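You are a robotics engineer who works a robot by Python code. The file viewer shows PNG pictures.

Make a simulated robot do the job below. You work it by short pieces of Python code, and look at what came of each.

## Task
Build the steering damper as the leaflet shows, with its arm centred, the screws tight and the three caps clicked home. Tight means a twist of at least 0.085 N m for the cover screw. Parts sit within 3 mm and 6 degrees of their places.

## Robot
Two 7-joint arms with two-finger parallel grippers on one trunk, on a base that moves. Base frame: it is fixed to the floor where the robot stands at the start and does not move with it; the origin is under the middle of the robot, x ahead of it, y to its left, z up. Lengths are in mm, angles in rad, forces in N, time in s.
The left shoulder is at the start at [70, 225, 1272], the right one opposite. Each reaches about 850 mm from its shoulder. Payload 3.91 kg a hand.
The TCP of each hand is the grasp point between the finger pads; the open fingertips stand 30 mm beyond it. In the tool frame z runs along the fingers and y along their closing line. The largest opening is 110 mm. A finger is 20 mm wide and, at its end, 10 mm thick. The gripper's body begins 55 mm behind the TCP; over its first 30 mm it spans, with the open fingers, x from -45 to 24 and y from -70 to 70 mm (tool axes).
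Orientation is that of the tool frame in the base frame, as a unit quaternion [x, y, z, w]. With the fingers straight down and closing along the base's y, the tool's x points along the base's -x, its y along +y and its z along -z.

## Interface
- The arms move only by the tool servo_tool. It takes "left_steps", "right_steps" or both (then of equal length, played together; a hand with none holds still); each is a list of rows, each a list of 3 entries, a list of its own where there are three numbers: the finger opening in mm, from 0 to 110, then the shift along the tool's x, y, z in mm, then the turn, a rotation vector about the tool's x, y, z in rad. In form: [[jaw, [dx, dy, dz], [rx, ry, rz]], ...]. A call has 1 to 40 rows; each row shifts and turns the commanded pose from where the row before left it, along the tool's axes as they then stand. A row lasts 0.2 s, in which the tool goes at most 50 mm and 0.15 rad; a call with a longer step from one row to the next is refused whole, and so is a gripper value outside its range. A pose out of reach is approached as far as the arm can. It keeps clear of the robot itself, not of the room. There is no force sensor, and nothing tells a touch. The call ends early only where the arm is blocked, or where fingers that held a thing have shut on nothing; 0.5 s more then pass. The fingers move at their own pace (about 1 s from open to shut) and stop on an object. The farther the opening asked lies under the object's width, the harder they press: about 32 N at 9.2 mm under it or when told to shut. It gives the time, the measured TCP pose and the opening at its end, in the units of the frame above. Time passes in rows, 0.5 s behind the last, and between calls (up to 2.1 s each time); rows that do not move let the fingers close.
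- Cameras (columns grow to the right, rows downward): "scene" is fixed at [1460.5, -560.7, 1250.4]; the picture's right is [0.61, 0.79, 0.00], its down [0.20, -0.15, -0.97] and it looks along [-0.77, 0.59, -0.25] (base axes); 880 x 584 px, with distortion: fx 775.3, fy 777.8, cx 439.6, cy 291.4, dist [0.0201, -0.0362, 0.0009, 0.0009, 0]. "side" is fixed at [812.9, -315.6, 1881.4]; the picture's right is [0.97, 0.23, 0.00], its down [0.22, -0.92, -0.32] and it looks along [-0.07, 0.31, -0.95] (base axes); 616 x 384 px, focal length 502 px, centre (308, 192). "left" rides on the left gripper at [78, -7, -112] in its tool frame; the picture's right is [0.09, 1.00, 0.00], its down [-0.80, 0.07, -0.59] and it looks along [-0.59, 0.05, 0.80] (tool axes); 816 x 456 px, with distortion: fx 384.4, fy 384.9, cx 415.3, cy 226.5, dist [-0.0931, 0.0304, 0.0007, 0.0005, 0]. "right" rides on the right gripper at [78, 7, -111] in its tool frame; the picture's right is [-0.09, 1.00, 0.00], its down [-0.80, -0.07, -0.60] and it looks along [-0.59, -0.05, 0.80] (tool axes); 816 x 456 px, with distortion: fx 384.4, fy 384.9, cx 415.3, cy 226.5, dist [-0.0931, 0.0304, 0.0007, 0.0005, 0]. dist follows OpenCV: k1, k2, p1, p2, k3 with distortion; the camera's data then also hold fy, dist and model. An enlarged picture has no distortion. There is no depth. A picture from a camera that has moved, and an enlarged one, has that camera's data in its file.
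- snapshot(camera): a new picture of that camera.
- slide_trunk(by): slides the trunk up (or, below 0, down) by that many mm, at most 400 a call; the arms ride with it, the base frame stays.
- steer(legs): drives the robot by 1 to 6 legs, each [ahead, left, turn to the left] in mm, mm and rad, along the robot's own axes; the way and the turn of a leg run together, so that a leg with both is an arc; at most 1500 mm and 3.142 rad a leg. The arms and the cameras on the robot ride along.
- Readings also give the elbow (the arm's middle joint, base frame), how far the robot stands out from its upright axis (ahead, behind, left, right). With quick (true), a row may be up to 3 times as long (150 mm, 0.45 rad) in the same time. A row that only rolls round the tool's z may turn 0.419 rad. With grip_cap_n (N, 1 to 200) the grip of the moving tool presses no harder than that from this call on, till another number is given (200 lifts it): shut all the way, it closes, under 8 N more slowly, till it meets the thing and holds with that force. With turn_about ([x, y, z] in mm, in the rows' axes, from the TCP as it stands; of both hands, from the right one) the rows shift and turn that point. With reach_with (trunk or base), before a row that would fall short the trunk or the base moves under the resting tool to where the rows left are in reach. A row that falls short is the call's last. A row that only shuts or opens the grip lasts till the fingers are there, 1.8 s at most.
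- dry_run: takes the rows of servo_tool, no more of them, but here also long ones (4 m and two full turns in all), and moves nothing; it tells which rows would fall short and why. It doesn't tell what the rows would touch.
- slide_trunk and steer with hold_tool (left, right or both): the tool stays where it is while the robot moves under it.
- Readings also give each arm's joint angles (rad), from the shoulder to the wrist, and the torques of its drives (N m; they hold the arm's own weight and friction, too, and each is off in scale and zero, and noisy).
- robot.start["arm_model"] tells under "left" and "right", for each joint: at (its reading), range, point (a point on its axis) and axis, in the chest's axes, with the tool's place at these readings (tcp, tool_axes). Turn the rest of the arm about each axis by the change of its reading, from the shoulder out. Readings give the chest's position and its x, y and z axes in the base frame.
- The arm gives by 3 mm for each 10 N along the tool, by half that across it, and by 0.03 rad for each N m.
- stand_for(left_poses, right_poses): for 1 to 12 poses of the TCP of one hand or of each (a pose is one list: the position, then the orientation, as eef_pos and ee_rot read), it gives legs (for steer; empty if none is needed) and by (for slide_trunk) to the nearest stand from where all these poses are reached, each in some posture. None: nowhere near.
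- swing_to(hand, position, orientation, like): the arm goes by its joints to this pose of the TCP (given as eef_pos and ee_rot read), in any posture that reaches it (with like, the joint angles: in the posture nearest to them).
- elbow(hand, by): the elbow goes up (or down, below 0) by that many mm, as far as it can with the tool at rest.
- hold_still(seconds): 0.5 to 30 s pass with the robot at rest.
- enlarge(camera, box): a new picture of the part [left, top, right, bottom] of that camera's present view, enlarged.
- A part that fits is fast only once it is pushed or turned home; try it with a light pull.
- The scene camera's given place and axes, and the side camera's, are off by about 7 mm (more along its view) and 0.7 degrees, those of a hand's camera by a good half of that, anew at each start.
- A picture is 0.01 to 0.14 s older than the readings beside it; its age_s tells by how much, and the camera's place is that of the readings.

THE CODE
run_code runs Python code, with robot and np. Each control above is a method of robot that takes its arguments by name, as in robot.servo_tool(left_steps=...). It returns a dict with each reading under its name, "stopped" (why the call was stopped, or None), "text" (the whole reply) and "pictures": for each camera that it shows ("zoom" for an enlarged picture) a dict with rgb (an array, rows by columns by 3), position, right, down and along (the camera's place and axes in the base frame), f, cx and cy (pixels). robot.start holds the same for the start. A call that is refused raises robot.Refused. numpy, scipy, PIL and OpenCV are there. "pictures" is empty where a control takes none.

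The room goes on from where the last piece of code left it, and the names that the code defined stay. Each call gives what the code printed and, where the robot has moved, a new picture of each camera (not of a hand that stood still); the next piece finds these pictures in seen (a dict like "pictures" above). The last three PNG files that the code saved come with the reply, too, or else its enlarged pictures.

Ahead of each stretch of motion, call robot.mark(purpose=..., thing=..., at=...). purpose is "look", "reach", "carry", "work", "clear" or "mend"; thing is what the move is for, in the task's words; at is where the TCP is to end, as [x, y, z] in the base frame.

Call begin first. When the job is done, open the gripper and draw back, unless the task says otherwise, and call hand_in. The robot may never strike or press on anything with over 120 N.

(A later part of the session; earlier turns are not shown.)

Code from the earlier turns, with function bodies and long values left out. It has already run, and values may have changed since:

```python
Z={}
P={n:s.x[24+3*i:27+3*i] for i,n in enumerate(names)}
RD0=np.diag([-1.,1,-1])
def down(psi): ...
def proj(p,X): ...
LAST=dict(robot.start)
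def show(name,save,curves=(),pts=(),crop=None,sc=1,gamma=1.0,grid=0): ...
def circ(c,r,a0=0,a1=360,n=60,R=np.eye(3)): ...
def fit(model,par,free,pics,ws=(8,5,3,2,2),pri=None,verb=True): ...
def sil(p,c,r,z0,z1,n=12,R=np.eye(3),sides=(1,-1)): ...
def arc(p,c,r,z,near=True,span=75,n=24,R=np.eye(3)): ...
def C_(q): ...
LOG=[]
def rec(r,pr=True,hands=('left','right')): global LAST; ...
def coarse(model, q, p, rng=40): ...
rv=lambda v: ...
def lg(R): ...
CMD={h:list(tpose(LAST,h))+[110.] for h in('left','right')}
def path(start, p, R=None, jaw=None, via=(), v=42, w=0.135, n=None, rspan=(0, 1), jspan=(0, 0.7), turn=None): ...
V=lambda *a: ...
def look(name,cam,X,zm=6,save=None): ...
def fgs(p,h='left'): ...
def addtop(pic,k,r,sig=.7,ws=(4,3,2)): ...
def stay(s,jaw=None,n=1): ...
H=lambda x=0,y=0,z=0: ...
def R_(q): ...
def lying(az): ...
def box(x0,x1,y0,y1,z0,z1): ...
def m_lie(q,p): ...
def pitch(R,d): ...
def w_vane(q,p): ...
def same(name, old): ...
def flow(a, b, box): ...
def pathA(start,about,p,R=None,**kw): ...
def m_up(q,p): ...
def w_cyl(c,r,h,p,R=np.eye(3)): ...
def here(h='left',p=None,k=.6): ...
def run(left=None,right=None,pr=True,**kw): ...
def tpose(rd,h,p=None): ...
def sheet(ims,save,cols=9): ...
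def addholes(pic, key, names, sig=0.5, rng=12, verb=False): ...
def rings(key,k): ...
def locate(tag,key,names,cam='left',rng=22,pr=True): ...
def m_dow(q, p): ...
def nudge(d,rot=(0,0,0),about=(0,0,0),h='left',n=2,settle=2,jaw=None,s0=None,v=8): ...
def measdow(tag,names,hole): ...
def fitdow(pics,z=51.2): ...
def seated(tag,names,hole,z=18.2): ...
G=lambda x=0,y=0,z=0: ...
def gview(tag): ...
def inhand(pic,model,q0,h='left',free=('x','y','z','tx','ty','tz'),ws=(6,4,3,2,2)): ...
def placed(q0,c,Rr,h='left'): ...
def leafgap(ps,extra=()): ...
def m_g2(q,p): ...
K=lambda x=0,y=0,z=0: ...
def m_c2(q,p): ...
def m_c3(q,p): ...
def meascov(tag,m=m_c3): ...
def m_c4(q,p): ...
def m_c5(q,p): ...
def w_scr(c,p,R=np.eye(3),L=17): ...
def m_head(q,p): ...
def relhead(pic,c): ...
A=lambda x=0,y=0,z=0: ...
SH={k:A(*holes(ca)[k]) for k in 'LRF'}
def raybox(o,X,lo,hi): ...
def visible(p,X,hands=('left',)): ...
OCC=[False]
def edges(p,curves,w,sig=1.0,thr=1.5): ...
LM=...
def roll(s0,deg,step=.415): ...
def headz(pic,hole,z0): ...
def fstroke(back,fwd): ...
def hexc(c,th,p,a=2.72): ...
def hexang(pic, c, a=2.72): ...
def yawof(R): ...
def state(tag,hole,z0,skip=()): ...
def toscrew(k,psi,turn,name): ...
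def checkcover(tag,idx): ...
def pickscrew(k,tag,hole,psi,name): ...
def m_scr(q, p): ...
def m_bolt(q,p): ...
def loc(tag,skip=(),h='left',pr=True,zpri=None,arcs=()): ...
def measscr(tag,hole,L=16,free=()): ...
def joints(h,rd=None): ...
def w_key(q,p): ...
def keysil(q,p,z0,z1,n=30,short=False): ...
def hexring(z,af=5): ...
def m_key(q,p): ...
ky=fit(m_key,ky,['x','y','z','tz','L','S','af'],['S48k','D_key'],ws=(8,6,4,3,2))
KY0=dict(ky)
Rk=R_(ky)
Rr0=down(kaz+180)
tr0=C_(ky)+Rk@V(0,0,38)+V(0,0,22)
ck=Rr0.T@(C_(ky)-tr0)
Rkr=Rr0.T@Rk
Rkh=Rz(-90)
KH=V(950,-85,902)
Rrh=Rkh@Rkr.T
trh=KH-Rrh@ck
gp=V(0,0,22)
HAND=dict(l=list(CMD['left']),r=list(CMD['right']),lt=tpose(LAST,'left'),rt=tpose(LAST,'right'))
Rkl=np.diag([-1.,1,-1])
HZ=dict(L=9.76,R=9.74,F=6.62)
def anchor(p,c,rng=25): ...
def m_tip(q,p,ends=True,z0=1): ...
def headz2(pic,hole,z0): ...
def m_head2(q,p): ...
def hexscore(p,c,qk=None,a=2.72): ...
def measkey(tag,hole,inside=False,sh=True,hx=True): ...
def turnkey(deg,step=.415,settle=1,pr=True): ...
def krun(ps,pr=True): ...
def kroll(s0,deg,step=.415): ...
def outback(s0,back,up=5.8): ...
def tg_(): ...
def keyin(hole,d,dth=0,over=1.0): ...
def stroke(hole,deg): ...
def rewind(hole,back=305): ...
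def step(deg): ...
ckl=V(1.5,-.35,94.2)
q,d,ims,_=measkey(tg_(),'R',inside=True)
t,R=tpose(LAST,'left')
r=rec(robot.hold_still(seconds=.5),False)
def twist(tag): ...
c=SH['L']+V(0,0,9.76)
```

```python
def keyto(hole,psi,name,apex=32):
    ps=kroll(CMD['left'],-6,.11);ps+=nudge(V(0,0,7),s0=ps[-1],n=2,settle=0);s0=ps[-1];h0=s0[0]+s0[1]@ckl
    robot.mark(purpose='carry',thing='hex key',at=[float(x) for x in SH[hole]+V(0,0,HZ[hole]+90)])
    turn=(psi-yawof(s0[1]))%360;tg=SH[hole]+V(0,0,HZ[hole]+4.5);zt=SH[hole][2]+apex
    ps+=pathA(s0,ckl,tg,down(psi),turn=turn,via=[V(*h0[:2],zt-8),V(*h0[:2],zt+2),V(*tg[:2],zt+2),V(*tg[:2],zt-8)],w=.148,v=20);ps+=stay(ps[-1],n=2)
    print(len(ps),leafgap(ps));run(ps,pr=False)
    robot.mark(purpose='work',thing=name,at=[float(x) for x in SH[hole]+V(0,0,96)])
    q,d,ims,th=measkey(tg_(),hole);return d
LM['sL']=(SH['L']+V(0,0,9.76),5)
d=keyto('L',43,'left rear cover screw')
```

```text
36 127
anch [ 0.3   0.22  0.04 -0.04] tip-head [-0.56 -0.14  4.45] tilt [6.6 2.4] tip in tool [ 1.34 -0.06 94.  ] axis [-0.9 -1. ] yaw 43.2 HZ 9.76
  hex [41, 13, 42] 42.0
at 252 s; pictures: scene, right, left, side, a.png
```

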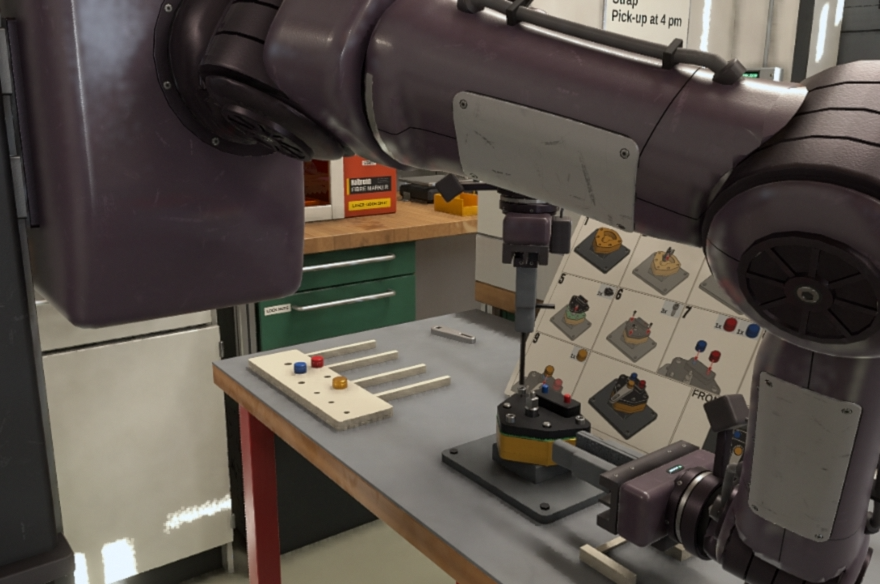

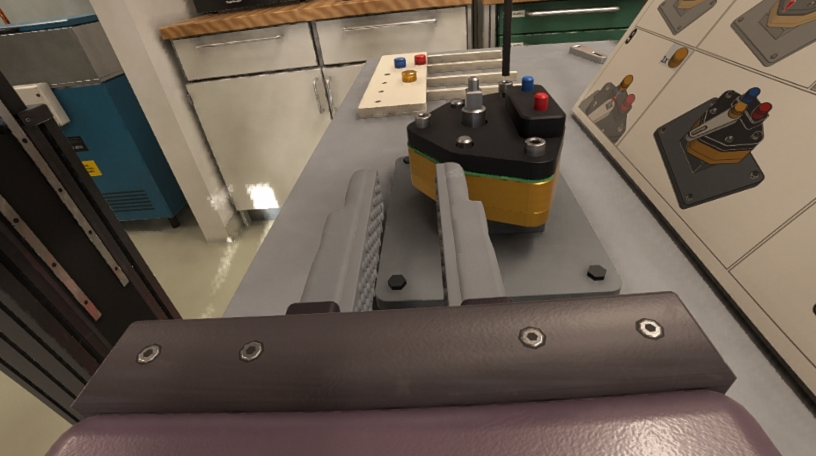

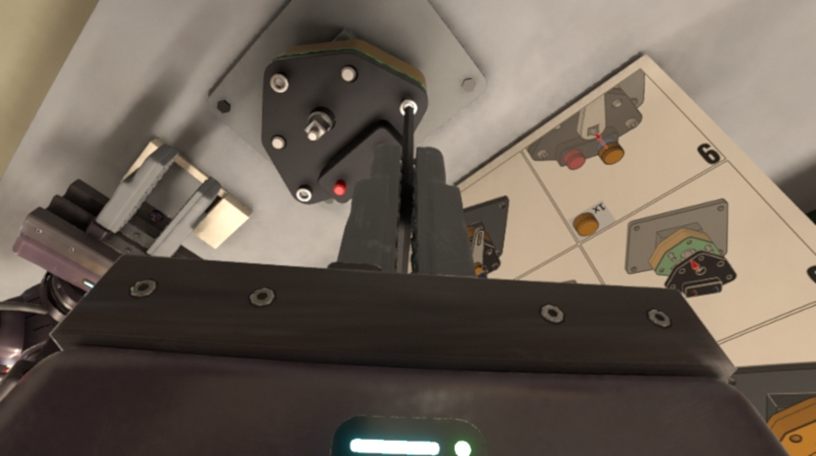

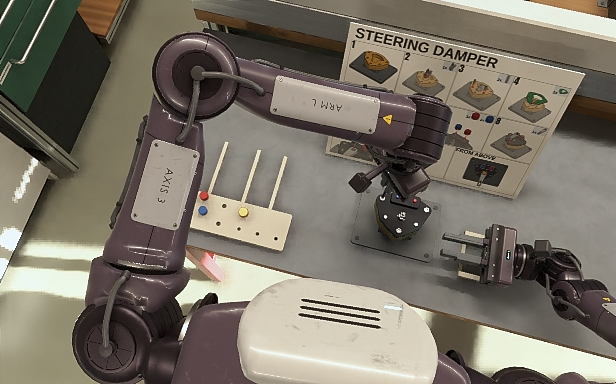

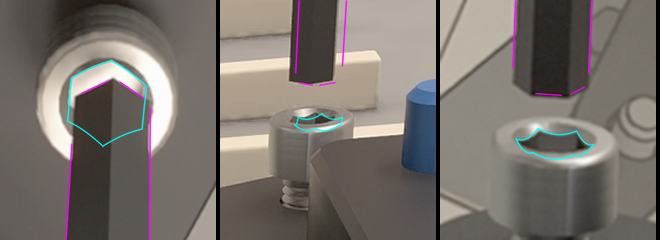

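```python
def measkey(tag,hole,inside=False,sh=True,hx=True):
    c=SH[hole]+V(0,0,HZ[hole]);loc(tag,skip=('s'+hole,),pr=False);q=placed(ky,ckl,Rkl);t,R=tpose(LAST,'left')
    pics=[look('L'+tag,'left',c+V(0,0,12),6),look('S'+tag,'scene',c+V(0,0,25),6)]
    if inside: HZ[hole]=round(headz2('S'+tag,hole,HZ[hole]+.04)-.04,2);c=SH[hole]+V(0,0,HZ[hole]);LM['s'+hole]=(c,5)
    m=(lambda q,p:m_tip(q,p,False,8)) if inside else m_tip
    q=fit(m,q,['x','y','tx','ty']+([] if inside else ['z']),pics,ws=(8,6,4,3,2,2),verb=False);th=None
    if hx and not inside: th=float(hexscore(pics[1],c,q).argmax())
    print('tip-head',C_(q)-c,'tilt',(1000*R_(q)[:2,2]).round(0),'in tool',R.T@(C_(q)-t),'yaw',round(yawof(R),1),'HZ',HZ[hole],'hex',th)
    ims=[show(p,None,m(q,p)+([(a,1) for a in hexc(c,th,p)[:1]] if th is not None else [(circ(c,3.24),1)]),gamma=.6,crop=cr,sc=s) for p,cr,s in zip(pics,((320,90,500,290),(385,370,485,481)),(1.2,2.16))]
    if sh: sheet(ims,'a.png')
    return q,C_(q)-c,ims,th
import warnings;warnings.filterwarnings('ignore')
ckl=V(1.4,-.15,94.1);q,d,ims,th=measkey(tg_(),'L');print(LAST['left_joint angles'][6])
keyin('L',d);stroke('L',290);d=rewind('L')
for i in range(3): keyin('L',d);stroke('L',305);d=rewind('L')
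```

```text
tip-head [-0.53 -0.09  4.25] tilt [6. 2.] in tool [ 1.28 -0.05 94.21] yaw 43.2 HZ 9.76 hex 41.0
2.365
tip-head [ 0.03 -0.02 -3.63] tilt [ 6. -1.] in tool [ 1.27 -0.07 94.1 ] yaw 43.1 HZ 9.81 hex None
t 256.3 14  dz 0.25 mrad [ 0.7  1.6 -0.4] w 4.4 q7 -2.45 tau [0.05, 0.5, 0.11]
tip-head [-0.24  0.28 -3.75] tilt [-7.  9.] in tool [ 1.3  -0.38 94.1 ] yaw 113.1 HZ 9.02 hex None
  advance 0.79 of 0.79
tip-head [ 0.33  0.28 -0.31] tilt [-1. -5.] in tool [ 1.29 -0.32 95.65] yaw 58.0 HZ 9.02 hex 0.0
Traceback (most recent call last):
  File "code86", line 16, in <module>
    for i in range(3): keyin('L',d);stroke('L',305);d=rewind('L')
                       ~~~~~^^^^^^^
  File "code81", line 5, in keyin
    assert np.linalg.norm(d[:2])<1.6 and .8<d[2]<8,d
           ^^^^^^^^^^^^^^^^^^^^^^^^^^^^^^^^^^^^^^^
AssertionError: [ 0.33  0.28 -0.31]
at 260 s; pictures: scene, left, side, a.png
```

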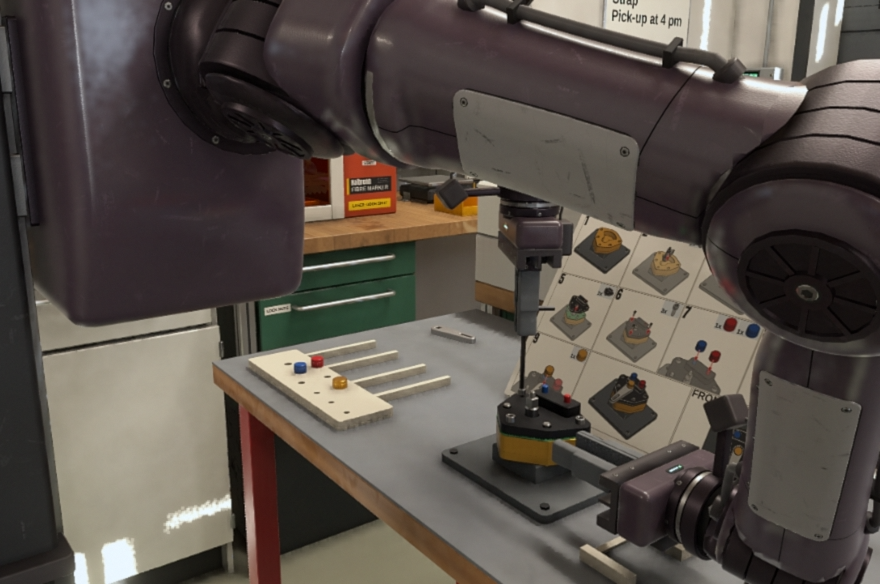

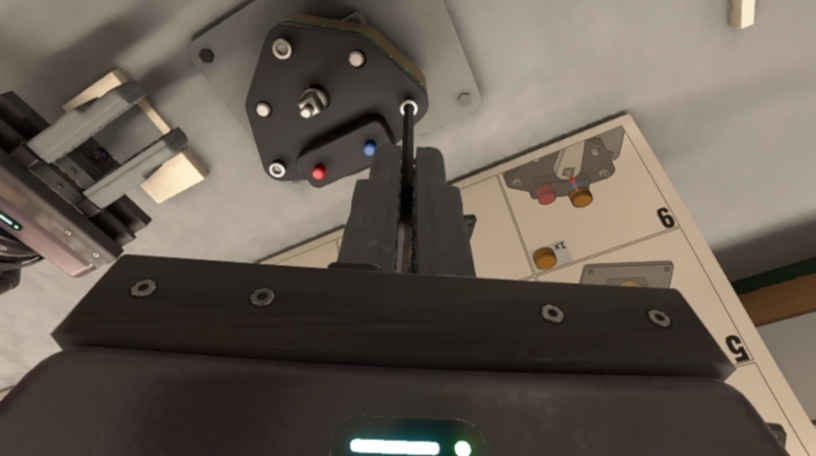

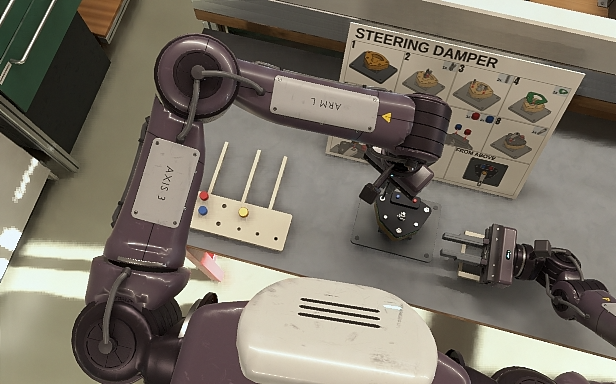

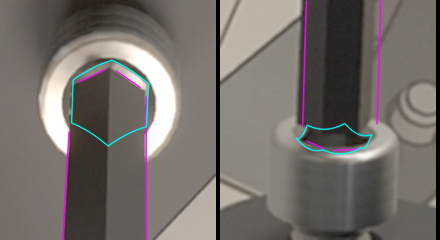

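```python
def measkey(tag,hole,inside=False,sh=True,hx=True):
    c=SH[hole]+V(0,0,HZ[hole]);loc(tag,skip=('s'+hole,),pr=False);q=placed(ky,ckl,Rkl);t,R=tpose(LAST,'left')
    pics=[look('L'+tag,'left',c+V(0,0,12),6),look('S'+tag,'scene',c+V(0,0,25),6)]
    if inside: HZ[hole]=round(headz2('S'+tag,hole,HZ[hole]+.07)-.07,2);c=SH[hole]+V(0,0,HZ[hole]);LM['s'+hole]=(c,5)
    m=lambda q,p:m_tip(q,p,p['cam']=='left' and not inside,8 if inside else 3)
    q=fit(m,q,['x','y','tx','ty'],pics,ws=(5,4,3,2,2),verb=False);th=None
    if hx and not inside: th=float(hexscore(pics[1],c,q).argmax())
    print('tip-head',C_(q)-c,'tilt',(1000*R_(q)[:2,2]).round(0),'in tool',(R.T@(C_(q)-t))[:2],'yaw',round(yawof(R),1),'HZ',HZ[hole],'hex',th)
    ims=[show(p,None,m(q,p)+([(a,1) for a in hexc(c,th,p)[:1]] if th is not None else [(circ(c,3.24),1)]),gamma=.6,crop=cr,sc=s) for p,cr,s in zip(pics,((320,90,500,290),(385,370,485,481)),(1.2,2.16))]
    if sh: sheet(ims,'a.png')
    return q,C_(q)-c,ims,th
outback.__defaults__=(6.4,)
q,d,ims,th=measkey(tg_(),'L')
for i in range(3): keyin('L',d,1 if i==0 else 0);stroke('L',305);d=rewind('L')
```

```text
tip-head [ 0.09 -0.17  1.24] tilt [5. 6.] in tool [ 1.8  -0.35] yaw 58.0 HZ 9.02 hex 5.0
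tip-head [-0.01 -0.05 -3.61] tilt [6. 5.] in tool [ 1.63 -0.3 ] yaw 59.0 HZ 9.0 hex None
t 264.5 14  dz -0.8 mrad [1.2 1.7 5.5] w 4.4 q7 -2.433 tau [-0.07, 0.08, 0.03]
tip-head [-0.26  0.32 -3.8 ] tilt [-3.  2.] in tool [ 1.37 -0.24] yaw 114.4 HZ 8.18 hex None
  advance 0.82 of 0.83
tip-head [-0.66 -0.23  2.24] tilt [3. 9.] in tool [ 1.86 -0.31] yaw 59.3 HZ 8.18 hex 5.0
tip-head [ 0.05  0.1  -3.5 ] tilt [5. 4.] in tool [ 1.78 -0.24] yaw 59.1 HZ 8.17 hex None
t 273.0 14  dz -1.33 mrad [-0.6  1.4  4.2] w 4.4 q7 -2.398 tau [0.21, 0.49, 0.1]
tip-head [-0.24  0.35 -4.  ] tilt [-3.  9.] in tool [ 1.58 -0.03] yaw 114.4 HZ 7.42 hex None
  advance 0.75 of 0.83
tip-head [ 0.11 -0.62  2.26] tilt [10. 12.] in tool [ 2.07 -0.22] yaw 59.3 HZ 7.42 hex 4.0
tip-head [-0.03  0.11 -3.49] tilt [ 8. 10.] in tool [ 2.   -0.29] yaw 59.2 HZ 7.32 hex None
t 281.4 14  dz -0.96 mrad [-2.7  5.5  3.9] w 4.4 q7 -2.419 tau [-0.12, 0.01, 0.18]
tip-head [-0.24  0.27 -3.82] tilt [5. 7.] in tool [1.52 0.1 ] yaw 114.3 HZ 6.51 hex None
  advance 0.81 of 0.83
tip-head [0.37 0.55 2.83] tilt [4. 7.] in tool [ 1.99 -0.12] yaw 59.1 HZ 6.51 hex 4.0
at 285 s; pictures: scene, side, a.png
```

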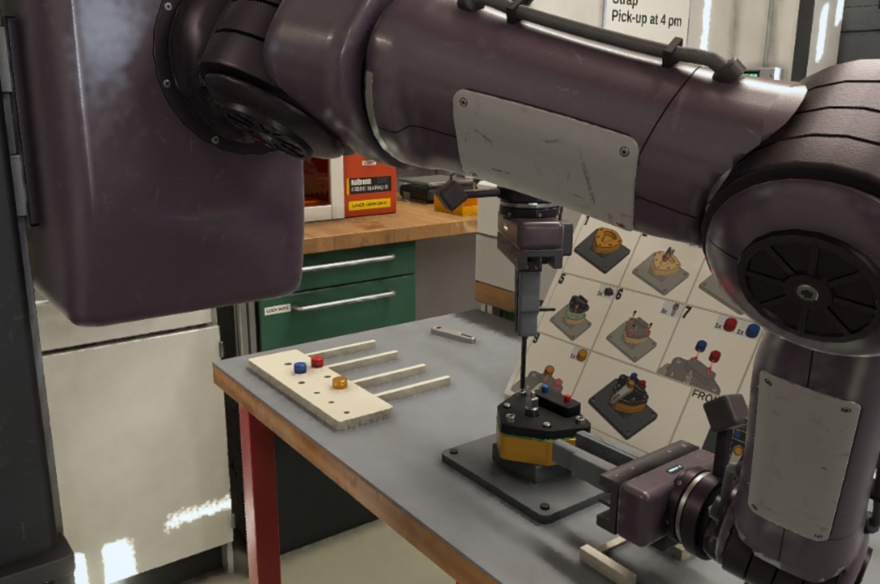

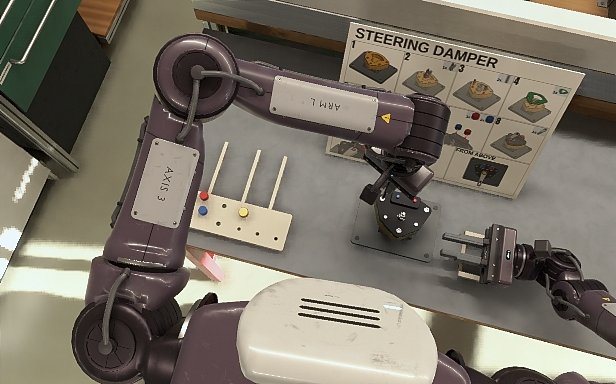

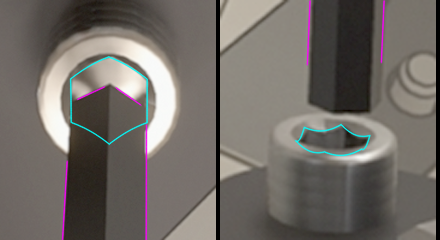

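```python
def tighten(hole,first):
    stroke(hole,first);twist('Lk0');ta=LAST['left_joint torques'][6]
    for i in range(7):
        if LAST['left_joint angles'][6]<-2.6: print('range');break
        ta,w=step(12 if ta>-.02 else 8)
        if ta<-.07 or w>4.65:
            t2=rec(robot.hold_still(seconds=.5),False)['left_joint torques'][6];print('  again',t2);ta=(ta+t2)/2
            if ta<-.08 or w>4.65: break
    q,d,ims,_=measkey(tg_(),hole,inside=True);twist('Lk1')
    sheet(ims+[show(n,None,crop=(330,0,490,453),gamma=.5,sc=.8) for n in('Lk0','Lk1')],'a.png')
ckl=V(1.75,-.15,94.1)
keyin('L',d,1);tighten('L',215)
```

```text
tip-head [ 0.09  0.04 -3.57] tilt [3. 2.] in tool [ 1.92 -0.19] yaw 60.1 HZ 6.52 hex None
t 289.1 11  dz 0.01 mrad [-3.9  0.6  8.4] w 4.4 q7 -0.841 tau [0.16, 0.12, 0.0]
tip-head [ 0.15 -0.02 -3.7 ] tilt [-9. -5.] in tool [ 2.3  -0.36] yaw -154.5 HZ 6.02 hex None
  advance 0.5 of 0.58
t 289.9 3  dz -0.16 mrad [0.6 2.3 8.7] w 4.4 q7 -1.058 tau [0.05, 0.45, -0.08]
  again -0.05
t 291.0 2  dz -0.37 mrad [0.3 3.2 8.9] w 4.4 q7 -1.182 tau [0.1, 0.54, -0.17]
  again -0.16
tip-head [ 0.23 -0.05 -3.95] tilt [-10.  -2.] in tool [ 2.5  -0.14] yaw -174.6 HZ 6.0 hex None
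at 292 s; pictures: scene, left, side, a.png
```

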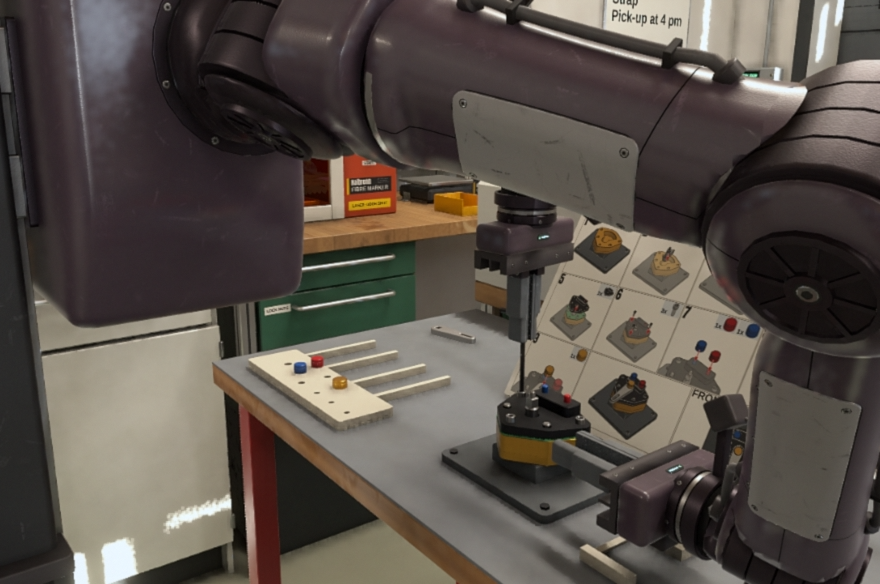

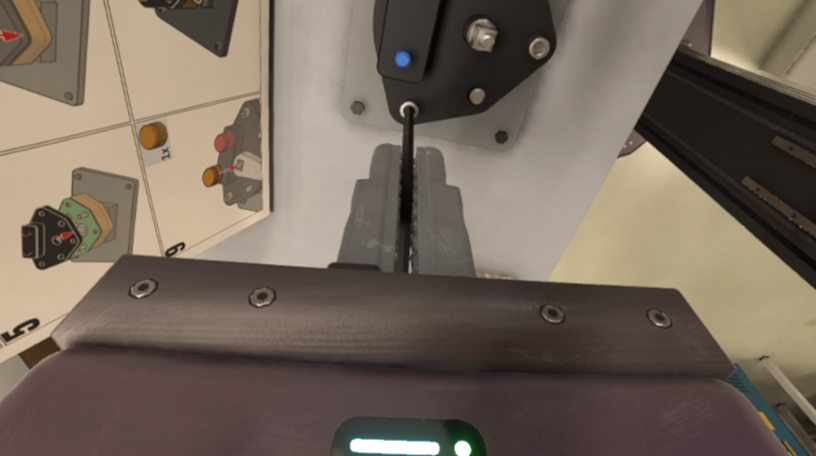

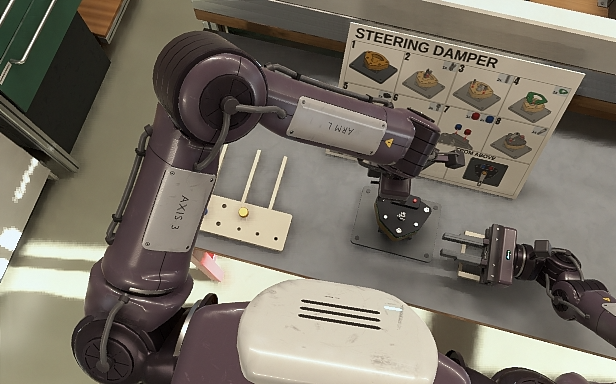

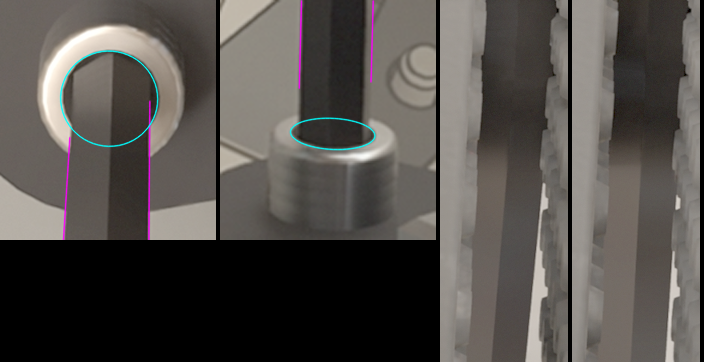

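```python
ckl=V(2.2,-.15,94.1)
d=keyto('F',49,'front cover screw',apex=24)
keyin('F',d);tighten('F',245)
```

```text
36 129
tip-head [-0.95  0.47  3.72] tilt [15. 11.] in tool [ 2.25 -0.16] yaw 49.2 HZ 6.62 hex 54.0
tip-head [-0.21 -0.13 -3.89] tilt [13.  5.] in tool [ 2.36 -0.09] yaw 49.3 HZ 6.64 hex None
t 303.1 12  dz -0.65 mrad [ 0.   3.9 -0.4] w 4.4 q7 -1.401 tau [0.73, 0.48, 0.05]
tip-head [ 0.03 -0.19 -3.64] tilt [-20.   2.] in tool [ 3.09 -0.51] yaw 164.1 HZ 5.95 hex None
  advance 0.69 of 0.67
t 303.9 3  dz 0.13 mrad [-0.7  0.9  7.1] w 4.4 q7 -1.613 tau [0.5, 0.02, 0.09]
t 304.9 3  dz 0.02 mrad [-0.7  2.4  9.2] w 4.4 q7 -1.813 tau [0.22, 0.43, -0.04]
t 305.7 2  dz -0.45 mrad [-1.   0.9  7.6] w 4.4 q7 -1.95 tau [0.46, 0.02, -0.13]
  again -0.04
tip-head [-0.65  0.49 -3.65] tilt [-2.  4.] in tool [ 0.99 -0.14] yaw 132.5 HZ 5.92 hex None
at 306 s; pictures: scene, left, side, a.png
```

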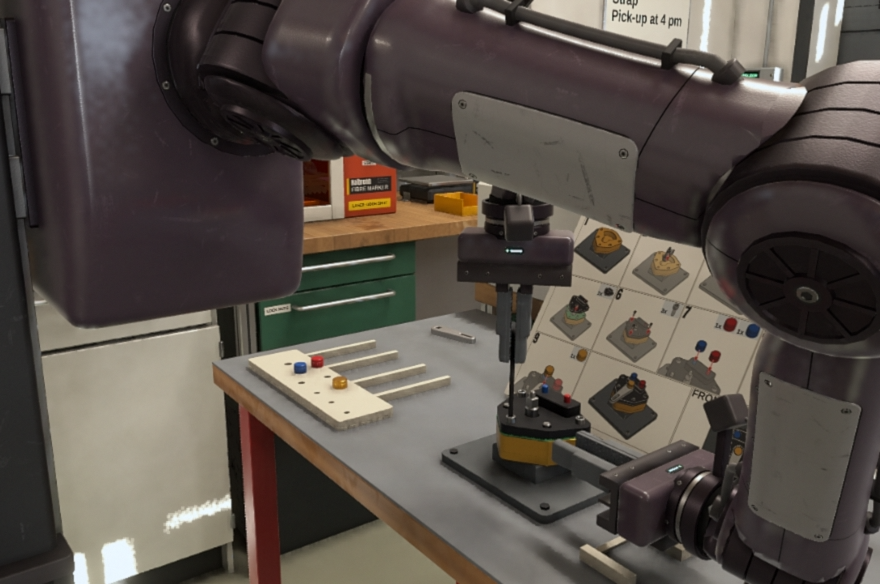

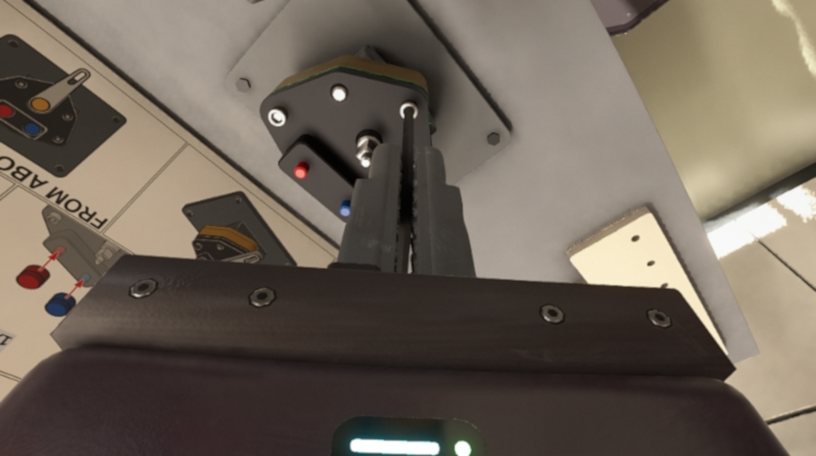

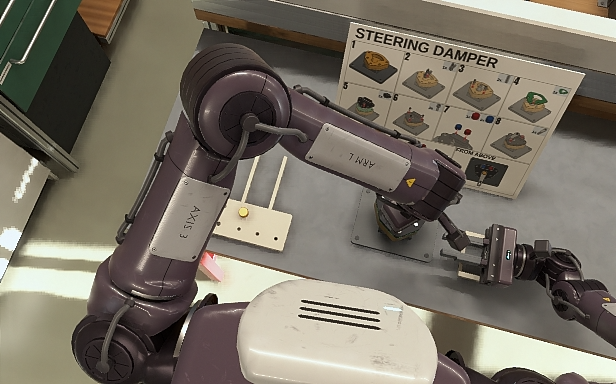

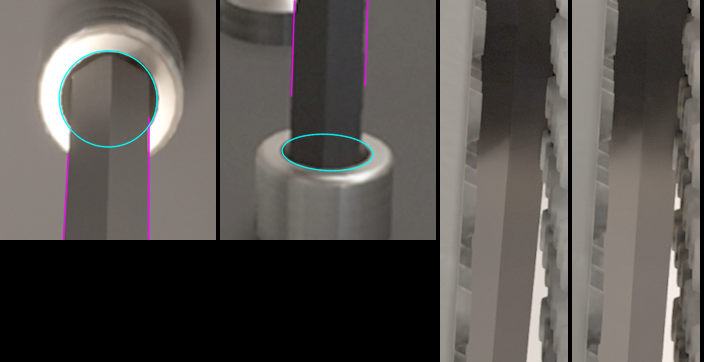

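```python
step(6);twist('Lk2')
sheet([show(n,None,crop=(330,150,490,453),gamma=.5,sc=1) for n in('Lk0','Lk1','Lk2')],'a.png')
print(HAND['lt'],HAND['rt'])
```

```text
t 307.0 2  dz 0.48 mrad [-1.6  0.9  7.7] w 4.4 q7 -2.058 tau [-0.14, 0.24, -0.14]
(array([949.85, -85.86, 997.02]), array([[-0.,  1.,  0.],
       [ 1.,  0., -0.],
       [-0.,  0., -1.]])) (array([971.64, -86.03, 941.3 ]), array([[ 0., -0., -1.],
       [ 0.,  1., -0.],
       [ 1., -0.,  0.]]))
at 307 s; pictures: scene, left, side, a.png
```

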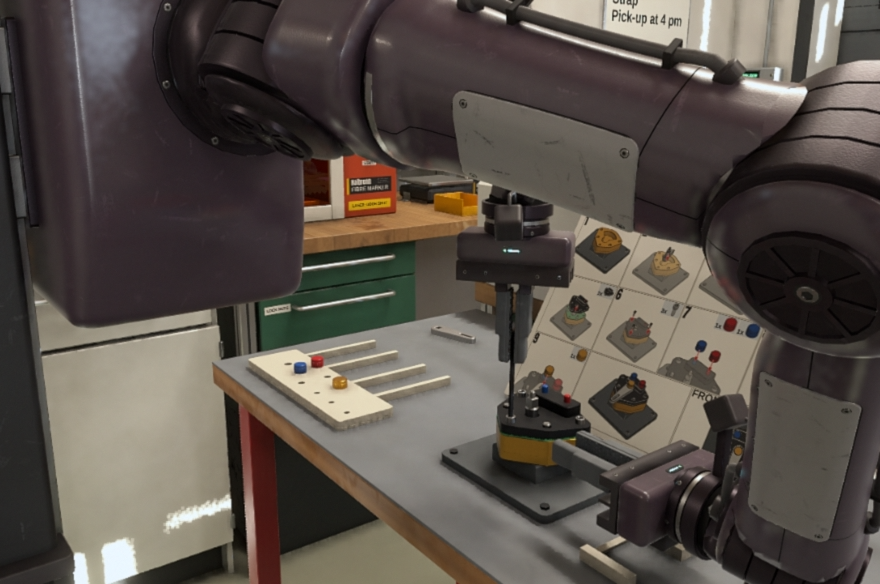

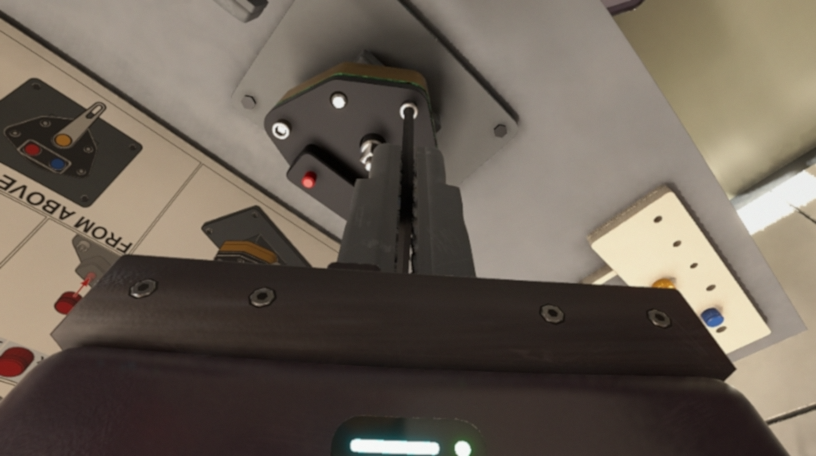

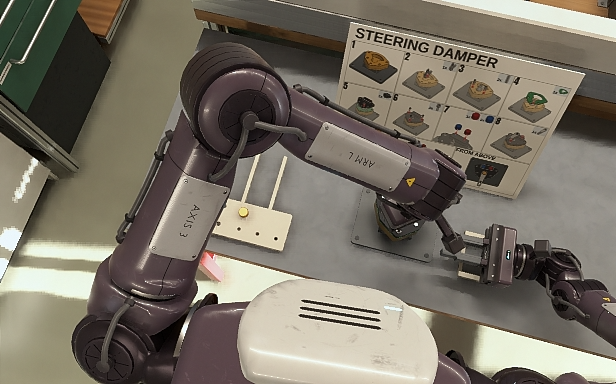

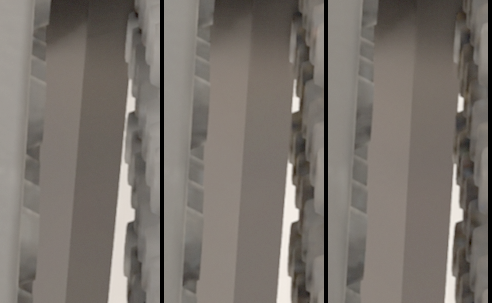

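```python
ckl=V(2.6,-.15,94.1);Rkl=rv([0,.02,0])@np.diag([-1.,1,-1]);print(Rkl[:,2])
robot.mark(purpose='carry',thing='hex key',at=[950,-86,997])
here('left',k=.7)
ps=kroll(CMD['left'],-6,.11);ps+=nudge(V(0,0,8),s0=ps[-1],n=2,settle=0);s0=ps[-1];h0=s0[0]+s0[1]@ckl
ps+=pathA(s0,ckl,KH,Rkh@Rkl.T,turn=137.5,via=[h0+V(0,0,12),h0+V(10,-30,14),KH+V(0,0,35)],w=.148,v=20)
s0=here('right');p2=path(s0,trh+V(22,0,0),Rrh,22,n=7);pr_=stay(s0,n=len(ps)-6)+p2;pr_+=stay(pr_[-1])
r=run(ps,pr_)
q=placed(ky,ckl,Rkl);X=C_(q)+V(0,0,45)
look('R90','right',X,1.5);look('L90','left',X,3);look('S90','scene',X,5)
sheet([show(n,None,w_key(q,0)[1:7:3]+fgs(Z[n],'right'),gamma=.6,crop=c,sc=.8) for n,c in(('R90',(180,0,640,453)),('L90',(280,0,740,453)),('S90',(250,30,700,483)))],'a.png')
t,R=tpose(LAST,'right');print(R.T@(C_(q)+R_(q)@V(0,0,38)-t),R.T@R_(q)[:,2])
```

```text
[-0.02  0.   -1.  ]
t 312.2 rows 25   chest z 1272.2
  left [949.85 -86.77 994.42] err [-0.3  -1.05 -1.72] mrad [ 0.  -0.1 -5.5] w 4.4 
   q [1.845, -0.185, -1.82, 1.719, -1.225, 0.237, 0.33] tau [11.43, 4.76, 6.81, -1.41, -0.19, 0.13, 0.09]
  right [995.24 -85.15 940.79] err [ 1.24 -0.15  0.79] mrad [-4.   1.2  0.5] w 21.5 
   q [1.073, 1.314, -2.117, 1.843, 0.276, 1.061, -2.356] tau [8.02, 5.89, 3.31, 3.63, 1.05, 0.78, -0.05]
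[-2.57 -0.86 45.53] [ 1. -0.  0.]
at 312 s; pictures: scene, right, left, side, a.png
```

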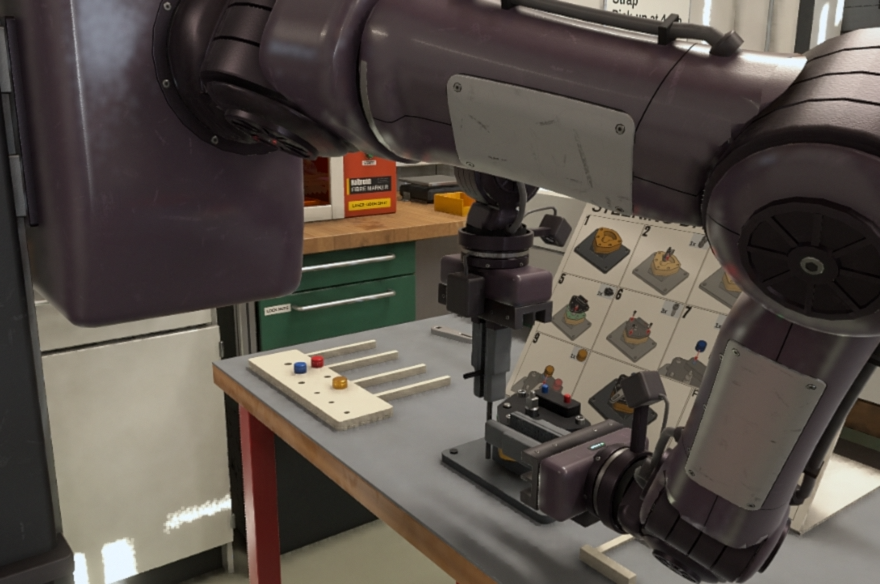

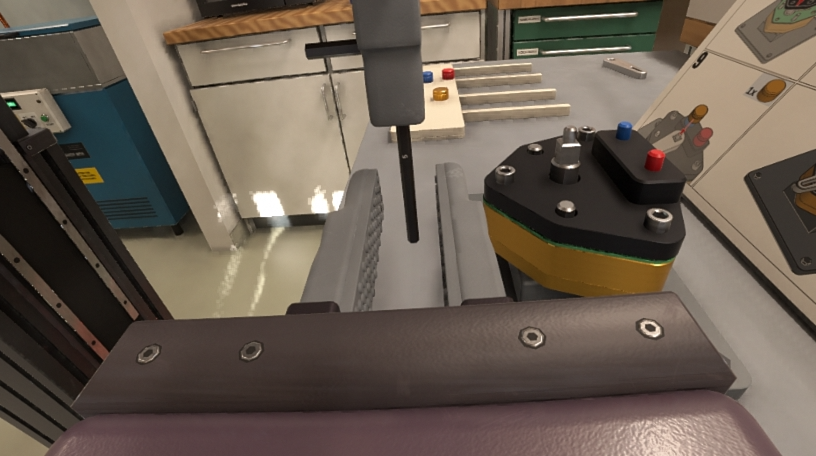

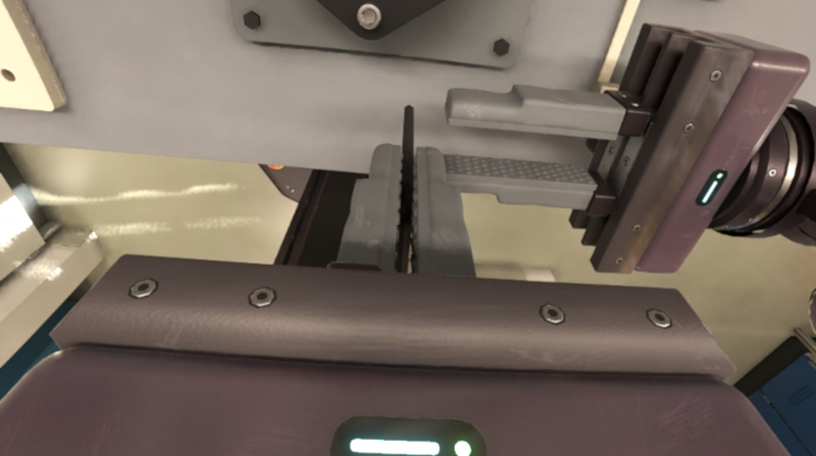

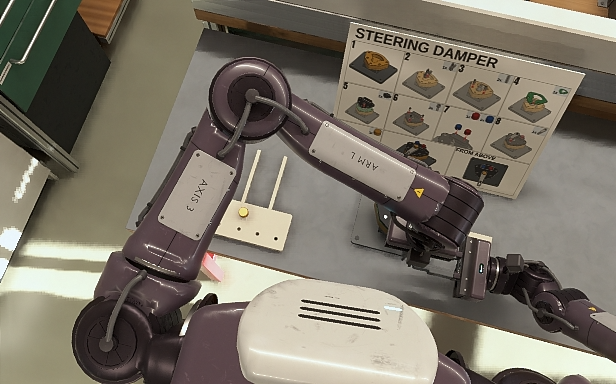

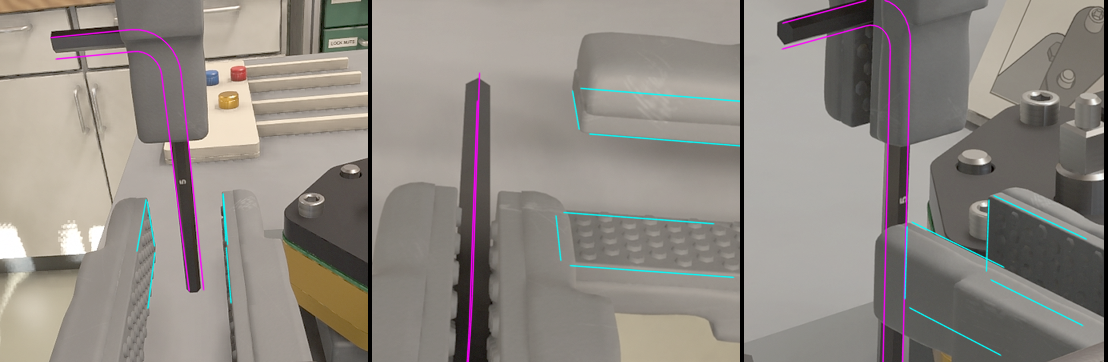

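```python
robot.mark(purpose='reach',thing='hex key',at=[972,-86,939])
ps=nudge(V(-23.3,-.8,-1.5),h='right',v=9,settle=1,jaw=18);ps+=stay(ps[-1],0);r=run(right=ps,pr=False);print(r['right_gripper_width']);assert 3.5<r['right_gripper_width']<6
robot.mark(purpose='clear',thing='hex key',at=[950,-86,1040]);run(stay(CMD['left'],22),pr=False)
robot.mark(purpose='carry',thing='hex key',at=[float(x) for x in tr0])
TRZ=862.4;print(P['red'],P['blue'],P['gold'])
s0=here('left');tg=V(*P['red'][:2],TRZ+33.5+19)
pl=path(s0,tg,down(-45),32,via=[s0[0]+V(0,0,30),s0[0]+V(0,0,52),s0[0]+V(-40,0,54),tg+V(120,0,70),tg+V(0,0,45)],rspan=(.25,.95),jspan=(.3,.8),v=34)
s0=here('right');h0=s0[0]+s0[1]@gp;g1=tr0+Rr0@gp
pr_=stay(s0,n=4)+pathA(s0,gp,g1+V(0,0,8),Rr0,via=[V(1010,-85,945),V(1095,-68,950),g1+V(0,0,52)],rspan=(.1,.9),w=.14,v=25);pr_+=stay(pr_[-1])
print(len(pl),len(pr_),[p[0].round() for p in pl[:5]]);r=run(pl,pr_)
q=placed(ky,ck,Rkr,'right');look('R91','right',C_(q)+Rk@V(8,0,45),1.3);look('S91','scene',tr0-V(5,-5,12),6)
sheet([show(n,None,w_key(q,0)[1:7:3]+[(c,1) for c in w_key(KY0,0)[1:7:3]],gamma=.6,crop=c,sc=.8) for n,c in(('R91',(180,0,640,453)),('S91',(200,80,760,533)))],'a.png');print(C_(q)-C_(KY0))
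```

```text
4.7
[522.79 -41.64 874.66] [530.09 -73.08 875.51] [614.07 -57.6  874.37]
20 28 [array([950., -86., 998.]), array([ 950.,  -86., 1009.]), array([ 949.,  -86., 1028.]), array([ 933.,  -86., 1045.]), array([ 901.,  -83., 1043.])]
t 321.5 rows 28   chest z 1271.3
  left [523.23 -41.59 913.  ] err [ 0.44  0.05 -1.9 ] mrad [ 3.8 -5.5  4.1] w 32.5 
   q [1.808, 1.234, -2.192, 2.117, -1.18, -0.134, 0.045] tau [9.04, -1.95, 6.17, 1.69, -0.23, 0.1, 0.18]
  right [1113.23  -55.96  893.68] err [-0.6   0.35 -0.9 ] mrad [1.  4.4 0.8] w 4.7 
   q [1.311, 1.274, -1.705, 2.133, -1.274, -0.265, -0.679] tau [9.05, 3.79, 5.3, 2.32, -0.1, -0.04, -0.04]
[-0.66  0.37  7.07]
at 321 s; pictures: scene, right, left, side, a.png
```

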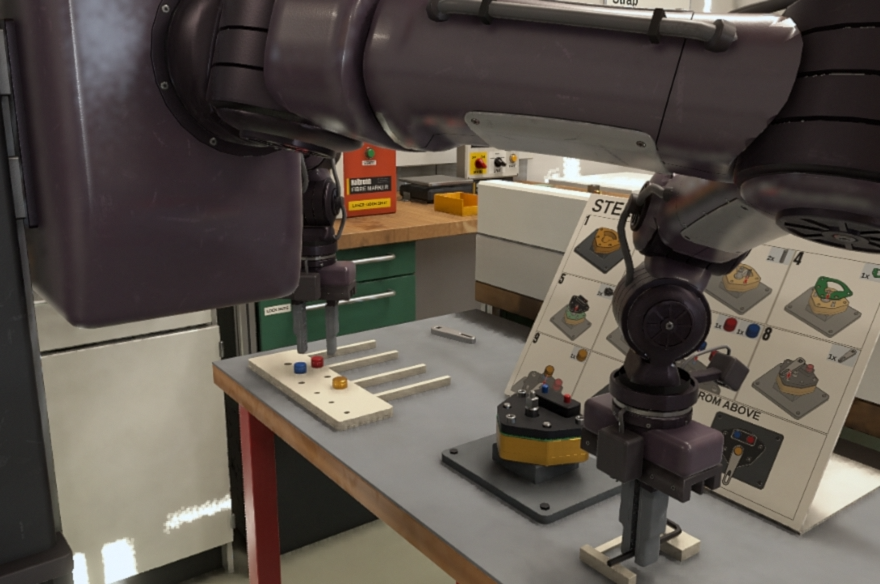

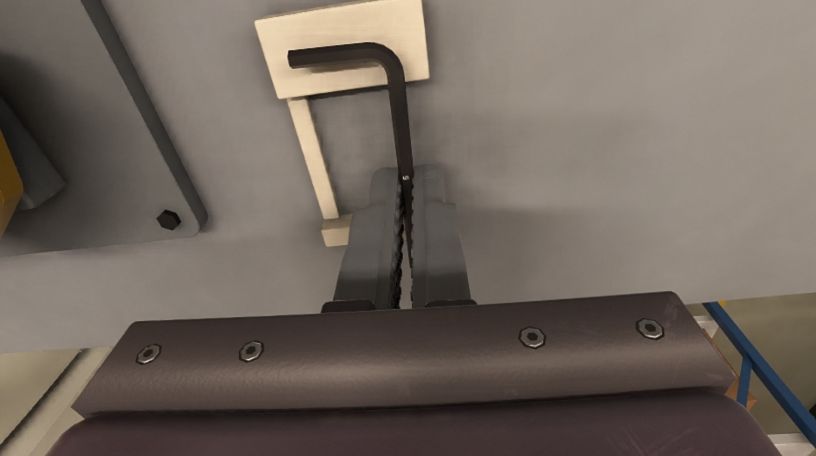

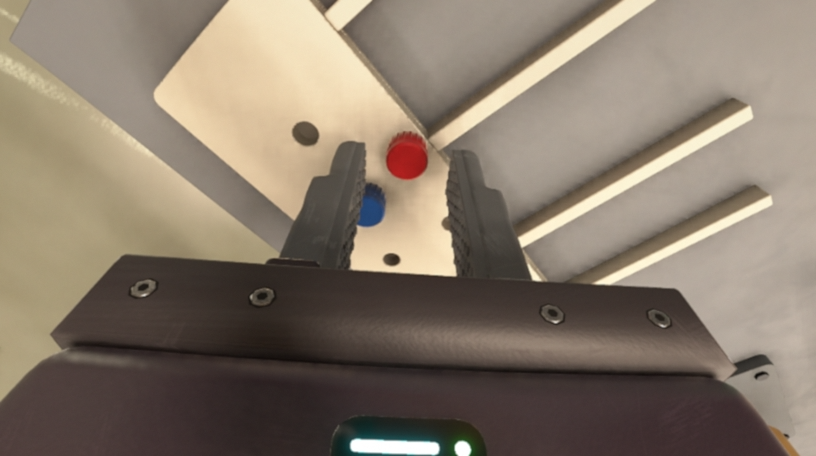

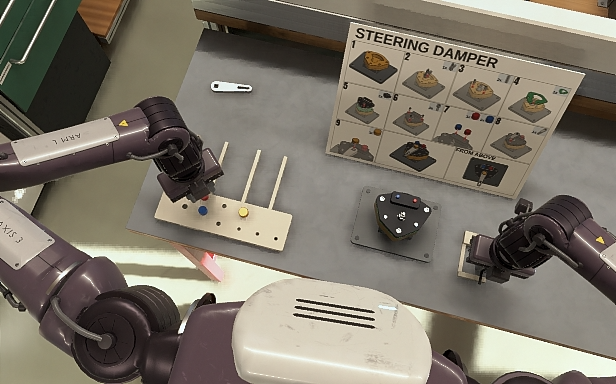

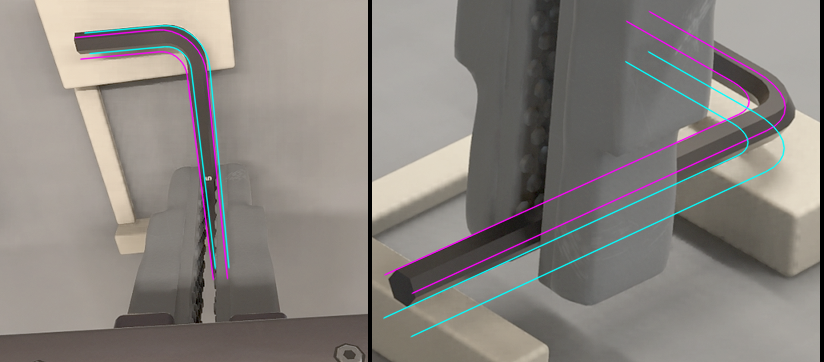

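```python
run(right=nudge(V(.3,-.8,-7),h='right',n=3,settle=1),pr=False)
robot.mark(purpose='clear',thing='hex key',at=[1150,-40,1030])
ps=stay(CMD['right'],24);s0=ps[-1];ps+=path(s0,V(1150,-40,1030),via=[s0[0]+V(0,0,60)],jaw=60,jspan=(.4,1));run(right=ps,pr=False)
look('S92k','scene',V(1098,-46,863),6);look('S92h','scene',H(0,0,15),6);look('D92h','side',H(0,0,15),6)
def m_post(q,p):
    c=C_(q);return [circ(c,2.5)]+(sil(p,c,q['r'],-7,-1.5)+[arc(p,c,q['r'],-q['h'],True,60)] if p['cam']=='scene' else [])
for k in('pB','pR'):
    q=fit(m_post,dict(zip('xyz',P[k]),r=3.5,h=8),['x','y','z','r','h'],['S92h','D92h'],ws=(3,2,1.5),verb=False);print(k,C_(q)-P[k],round(q['r'],2),round(q['h'],2));P[k]=C_(q);LM[k]=(P[k],2.5)
q=fit(lambda q,p:[circ(C_(q),2.0)],dict(zip('xyz',P['tip'])),['x','y','z'],['S92h','D92h'],ws=(3,2,1.5),verb=False);print('tip',C_(q)-P['tip']);P['tip']=C_(q);LM['tip']=(P['tip'],2.05)
def m_cap(q,p):  # origin: top centre
    c=C_(q);R=R_(q);r=q['r'];cs=[circ(c,r-q['ch'],R=R)]
    if p['cam']=='scene': cs+=sil(p,c,r,-4,-1.3,R=R)+[arc(p,c,r-.2,-q['h'],True,55,R=R)]
    else: cs+=[arc(p,c,r,-q['ch'],False,70,R=R)]
    return cs
CAP={}
look('S92t','scene',V(565,-58,870),6);look('L92','left',P['red'],4)
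for k,r_,pics in(('red',9,['S_caps','R0_caps','D_caps']),('blue',9,['S_caps','R0_caps','D_caps','L3_vane']),('gold',10,['S_screws','R0_screws','D_screws','L3_tray'])):
    CAP[k]=fit(m_cap,dict(x=P[k][0],y=P[k][1],z=875.3 if k!='gold' else 874.4,r=r_,h=13 if k!='gold' else 12,ch=.9),['x','y','z','r','h','ch'],pics,ws=(3,2,1.5))
def pickcap(k,tag,post,psi,name):
    q=CAP[k];p=look('L'+tag,'left',C_(q),4);q2=fit(m_cap,coarse(m_cap,q,p,18),['x','y'],[p],ws=(3,2),verb=False)
    t,R=tpose(LAST,'left');d=C_(q2)+V(0,0,21)-t;print('pick',d);assert np.linalg.norm(d[:2])<4
    CMD['left'][0]=CMD['left'][0]+.7*(t-CMD['left'][0]-(C_(q2)-C_(q)));CMD['left'][1]=rv(.6*lg(R@CMD['left'][1].T))@CMD['left'][1]
    robot.mark(purpose='reach',thing=name,at=[float(x) for x in t+d])
    ps=path(CMD['left'],CMD['left'][0]+d,down(psi),2*q['r']+10,v=8);ps+=stay(ps[-1]);ps+=stay(ps[-1],0);r=run(ps,pr=False);print('w',r['left_gripper_width']);assert 14<r['left_gripper_width']<21
    robot.mark(purpose='carry',thing=name,at=[float(x) for x in P[post]+V(0,0,26)])
    s0=CMD['left'];tg=P[post]+V(0,0,21+q['h']+4.5)
    ps=path(s0,tg,down(psi),via=[s0[0]+V(0,0,25),s0[0]+V(10,5,42),V(780,tg[1],tg[2]+5),tg+V(-40,0,26),tg+V(0,0,20)],v=34);ps+=stay(ps[-1],n=2);return run(ps)
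pickcap('red','92','pR',-45,'red cap')
def meascap(k,tag,post,skip=()):
    loc(tag,skip=(post,*skip));t,R=tpose(LAST,'left');c=t+R@V(0,0,21);q=dict(CAP[k],x=c[0],y=c[1],z=c[2],B=R@RD0,tx=0,ty=0)
    pics=[look('L'+tag,'left',c,4),look('S'+tag,'scene',c-V(0,0,10),6)]
    OCC[0]=True;q=fit(m_cap,q,['x','y','z'],pics,ws=(8,6,4,3),verb=False);q=fit(m_cap,q,['x','y','z','tx','ty'],pics,ws=(2,2),pri=dict(tx=.5,ty=.5),verb=False);OCC[0]=False
    b=C_(q)-R_(q)[:,2]*q['h'];print('top in tool',R.T@(C_(q)-t),'bottom - post top',b-P[post],'tilt',(1000*R_(q)[:2,2]).round(0),'tcp-cmd',t-CMD['left'][0])
    sheet([show(p,None,m_cap(q,p)+[(circ(P[post],2.5),1)],crop=cr,sc=s,gamma=.7) for p,cr,s in zip(pics,((260,40,560,380),(320,180,560,400)),(.9,1.4))],'a.png');return q,b-P[post]
q,d=meascap('red','93','pR')
show('S92k','b.png',w_key(KY0,0)[1:7:3],crop=(150,80,820,560),sc=.5)
```

```text
pB [ 0.19  0.29 -0.04] 3.38 8.05
pR [ 0.2   0.18 -0.03] 3.39 8.0
tip [-0.   -0.03  0.01]
{'x': np.float64(522.86), 'y': np.float64(-41.89), 'z': 876.11, 'r': 9.0, 'h': 12.93, 'ch': 1.01} med 0.1 n 272 / 276
{'x': np.float64(530.07), 'y': np.float64(-73.37), 'z': 876.05, 'r': 8.9, 'h': 12.93, 'ch': 0.89} med 0.25 n 344 / 360
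{'x': np.float64(613.71), 'y': np.float64(-57.68), 'z': 875.12, 'r': 10.0, 'h': 12.12, 'ch': 1.0} med 0.2 n 357 / 360
pick [  0.66  -0.44 -15.83]
w 16.8
t 331.0 rows 20   chest z 1271.5
  left [948.04  25.77 977.83] err [-0.2   0.33 -0.28] mrad [ 0.8 -4.1  1.9] w 16.8 
   q [1.815, -0.204, -1.953, 1.37, -1.183, 0.316, 0.805] tau [13.75, 4.17, 6.25, -2.12, -0.12, 0.05, 0.1]
loc [ 0.63 -0.79  0.42] {'tdL': 1.5, 'tip': 0.8, 'pB': 0.4, 'sF': 0.7, 'bRR': 0.6, 'bFL': 2.3, 'sL': 1.4}
top in tool [ 0.92 -0.03 21.84] bottom - post top [-0.17  0.2   3.8 ] tilt [-0. -0.] tcp-cmd [ 0.43 -0.46  0.14]
at 331 s; pictures: scene, right, left, side, a.png, b.png
```

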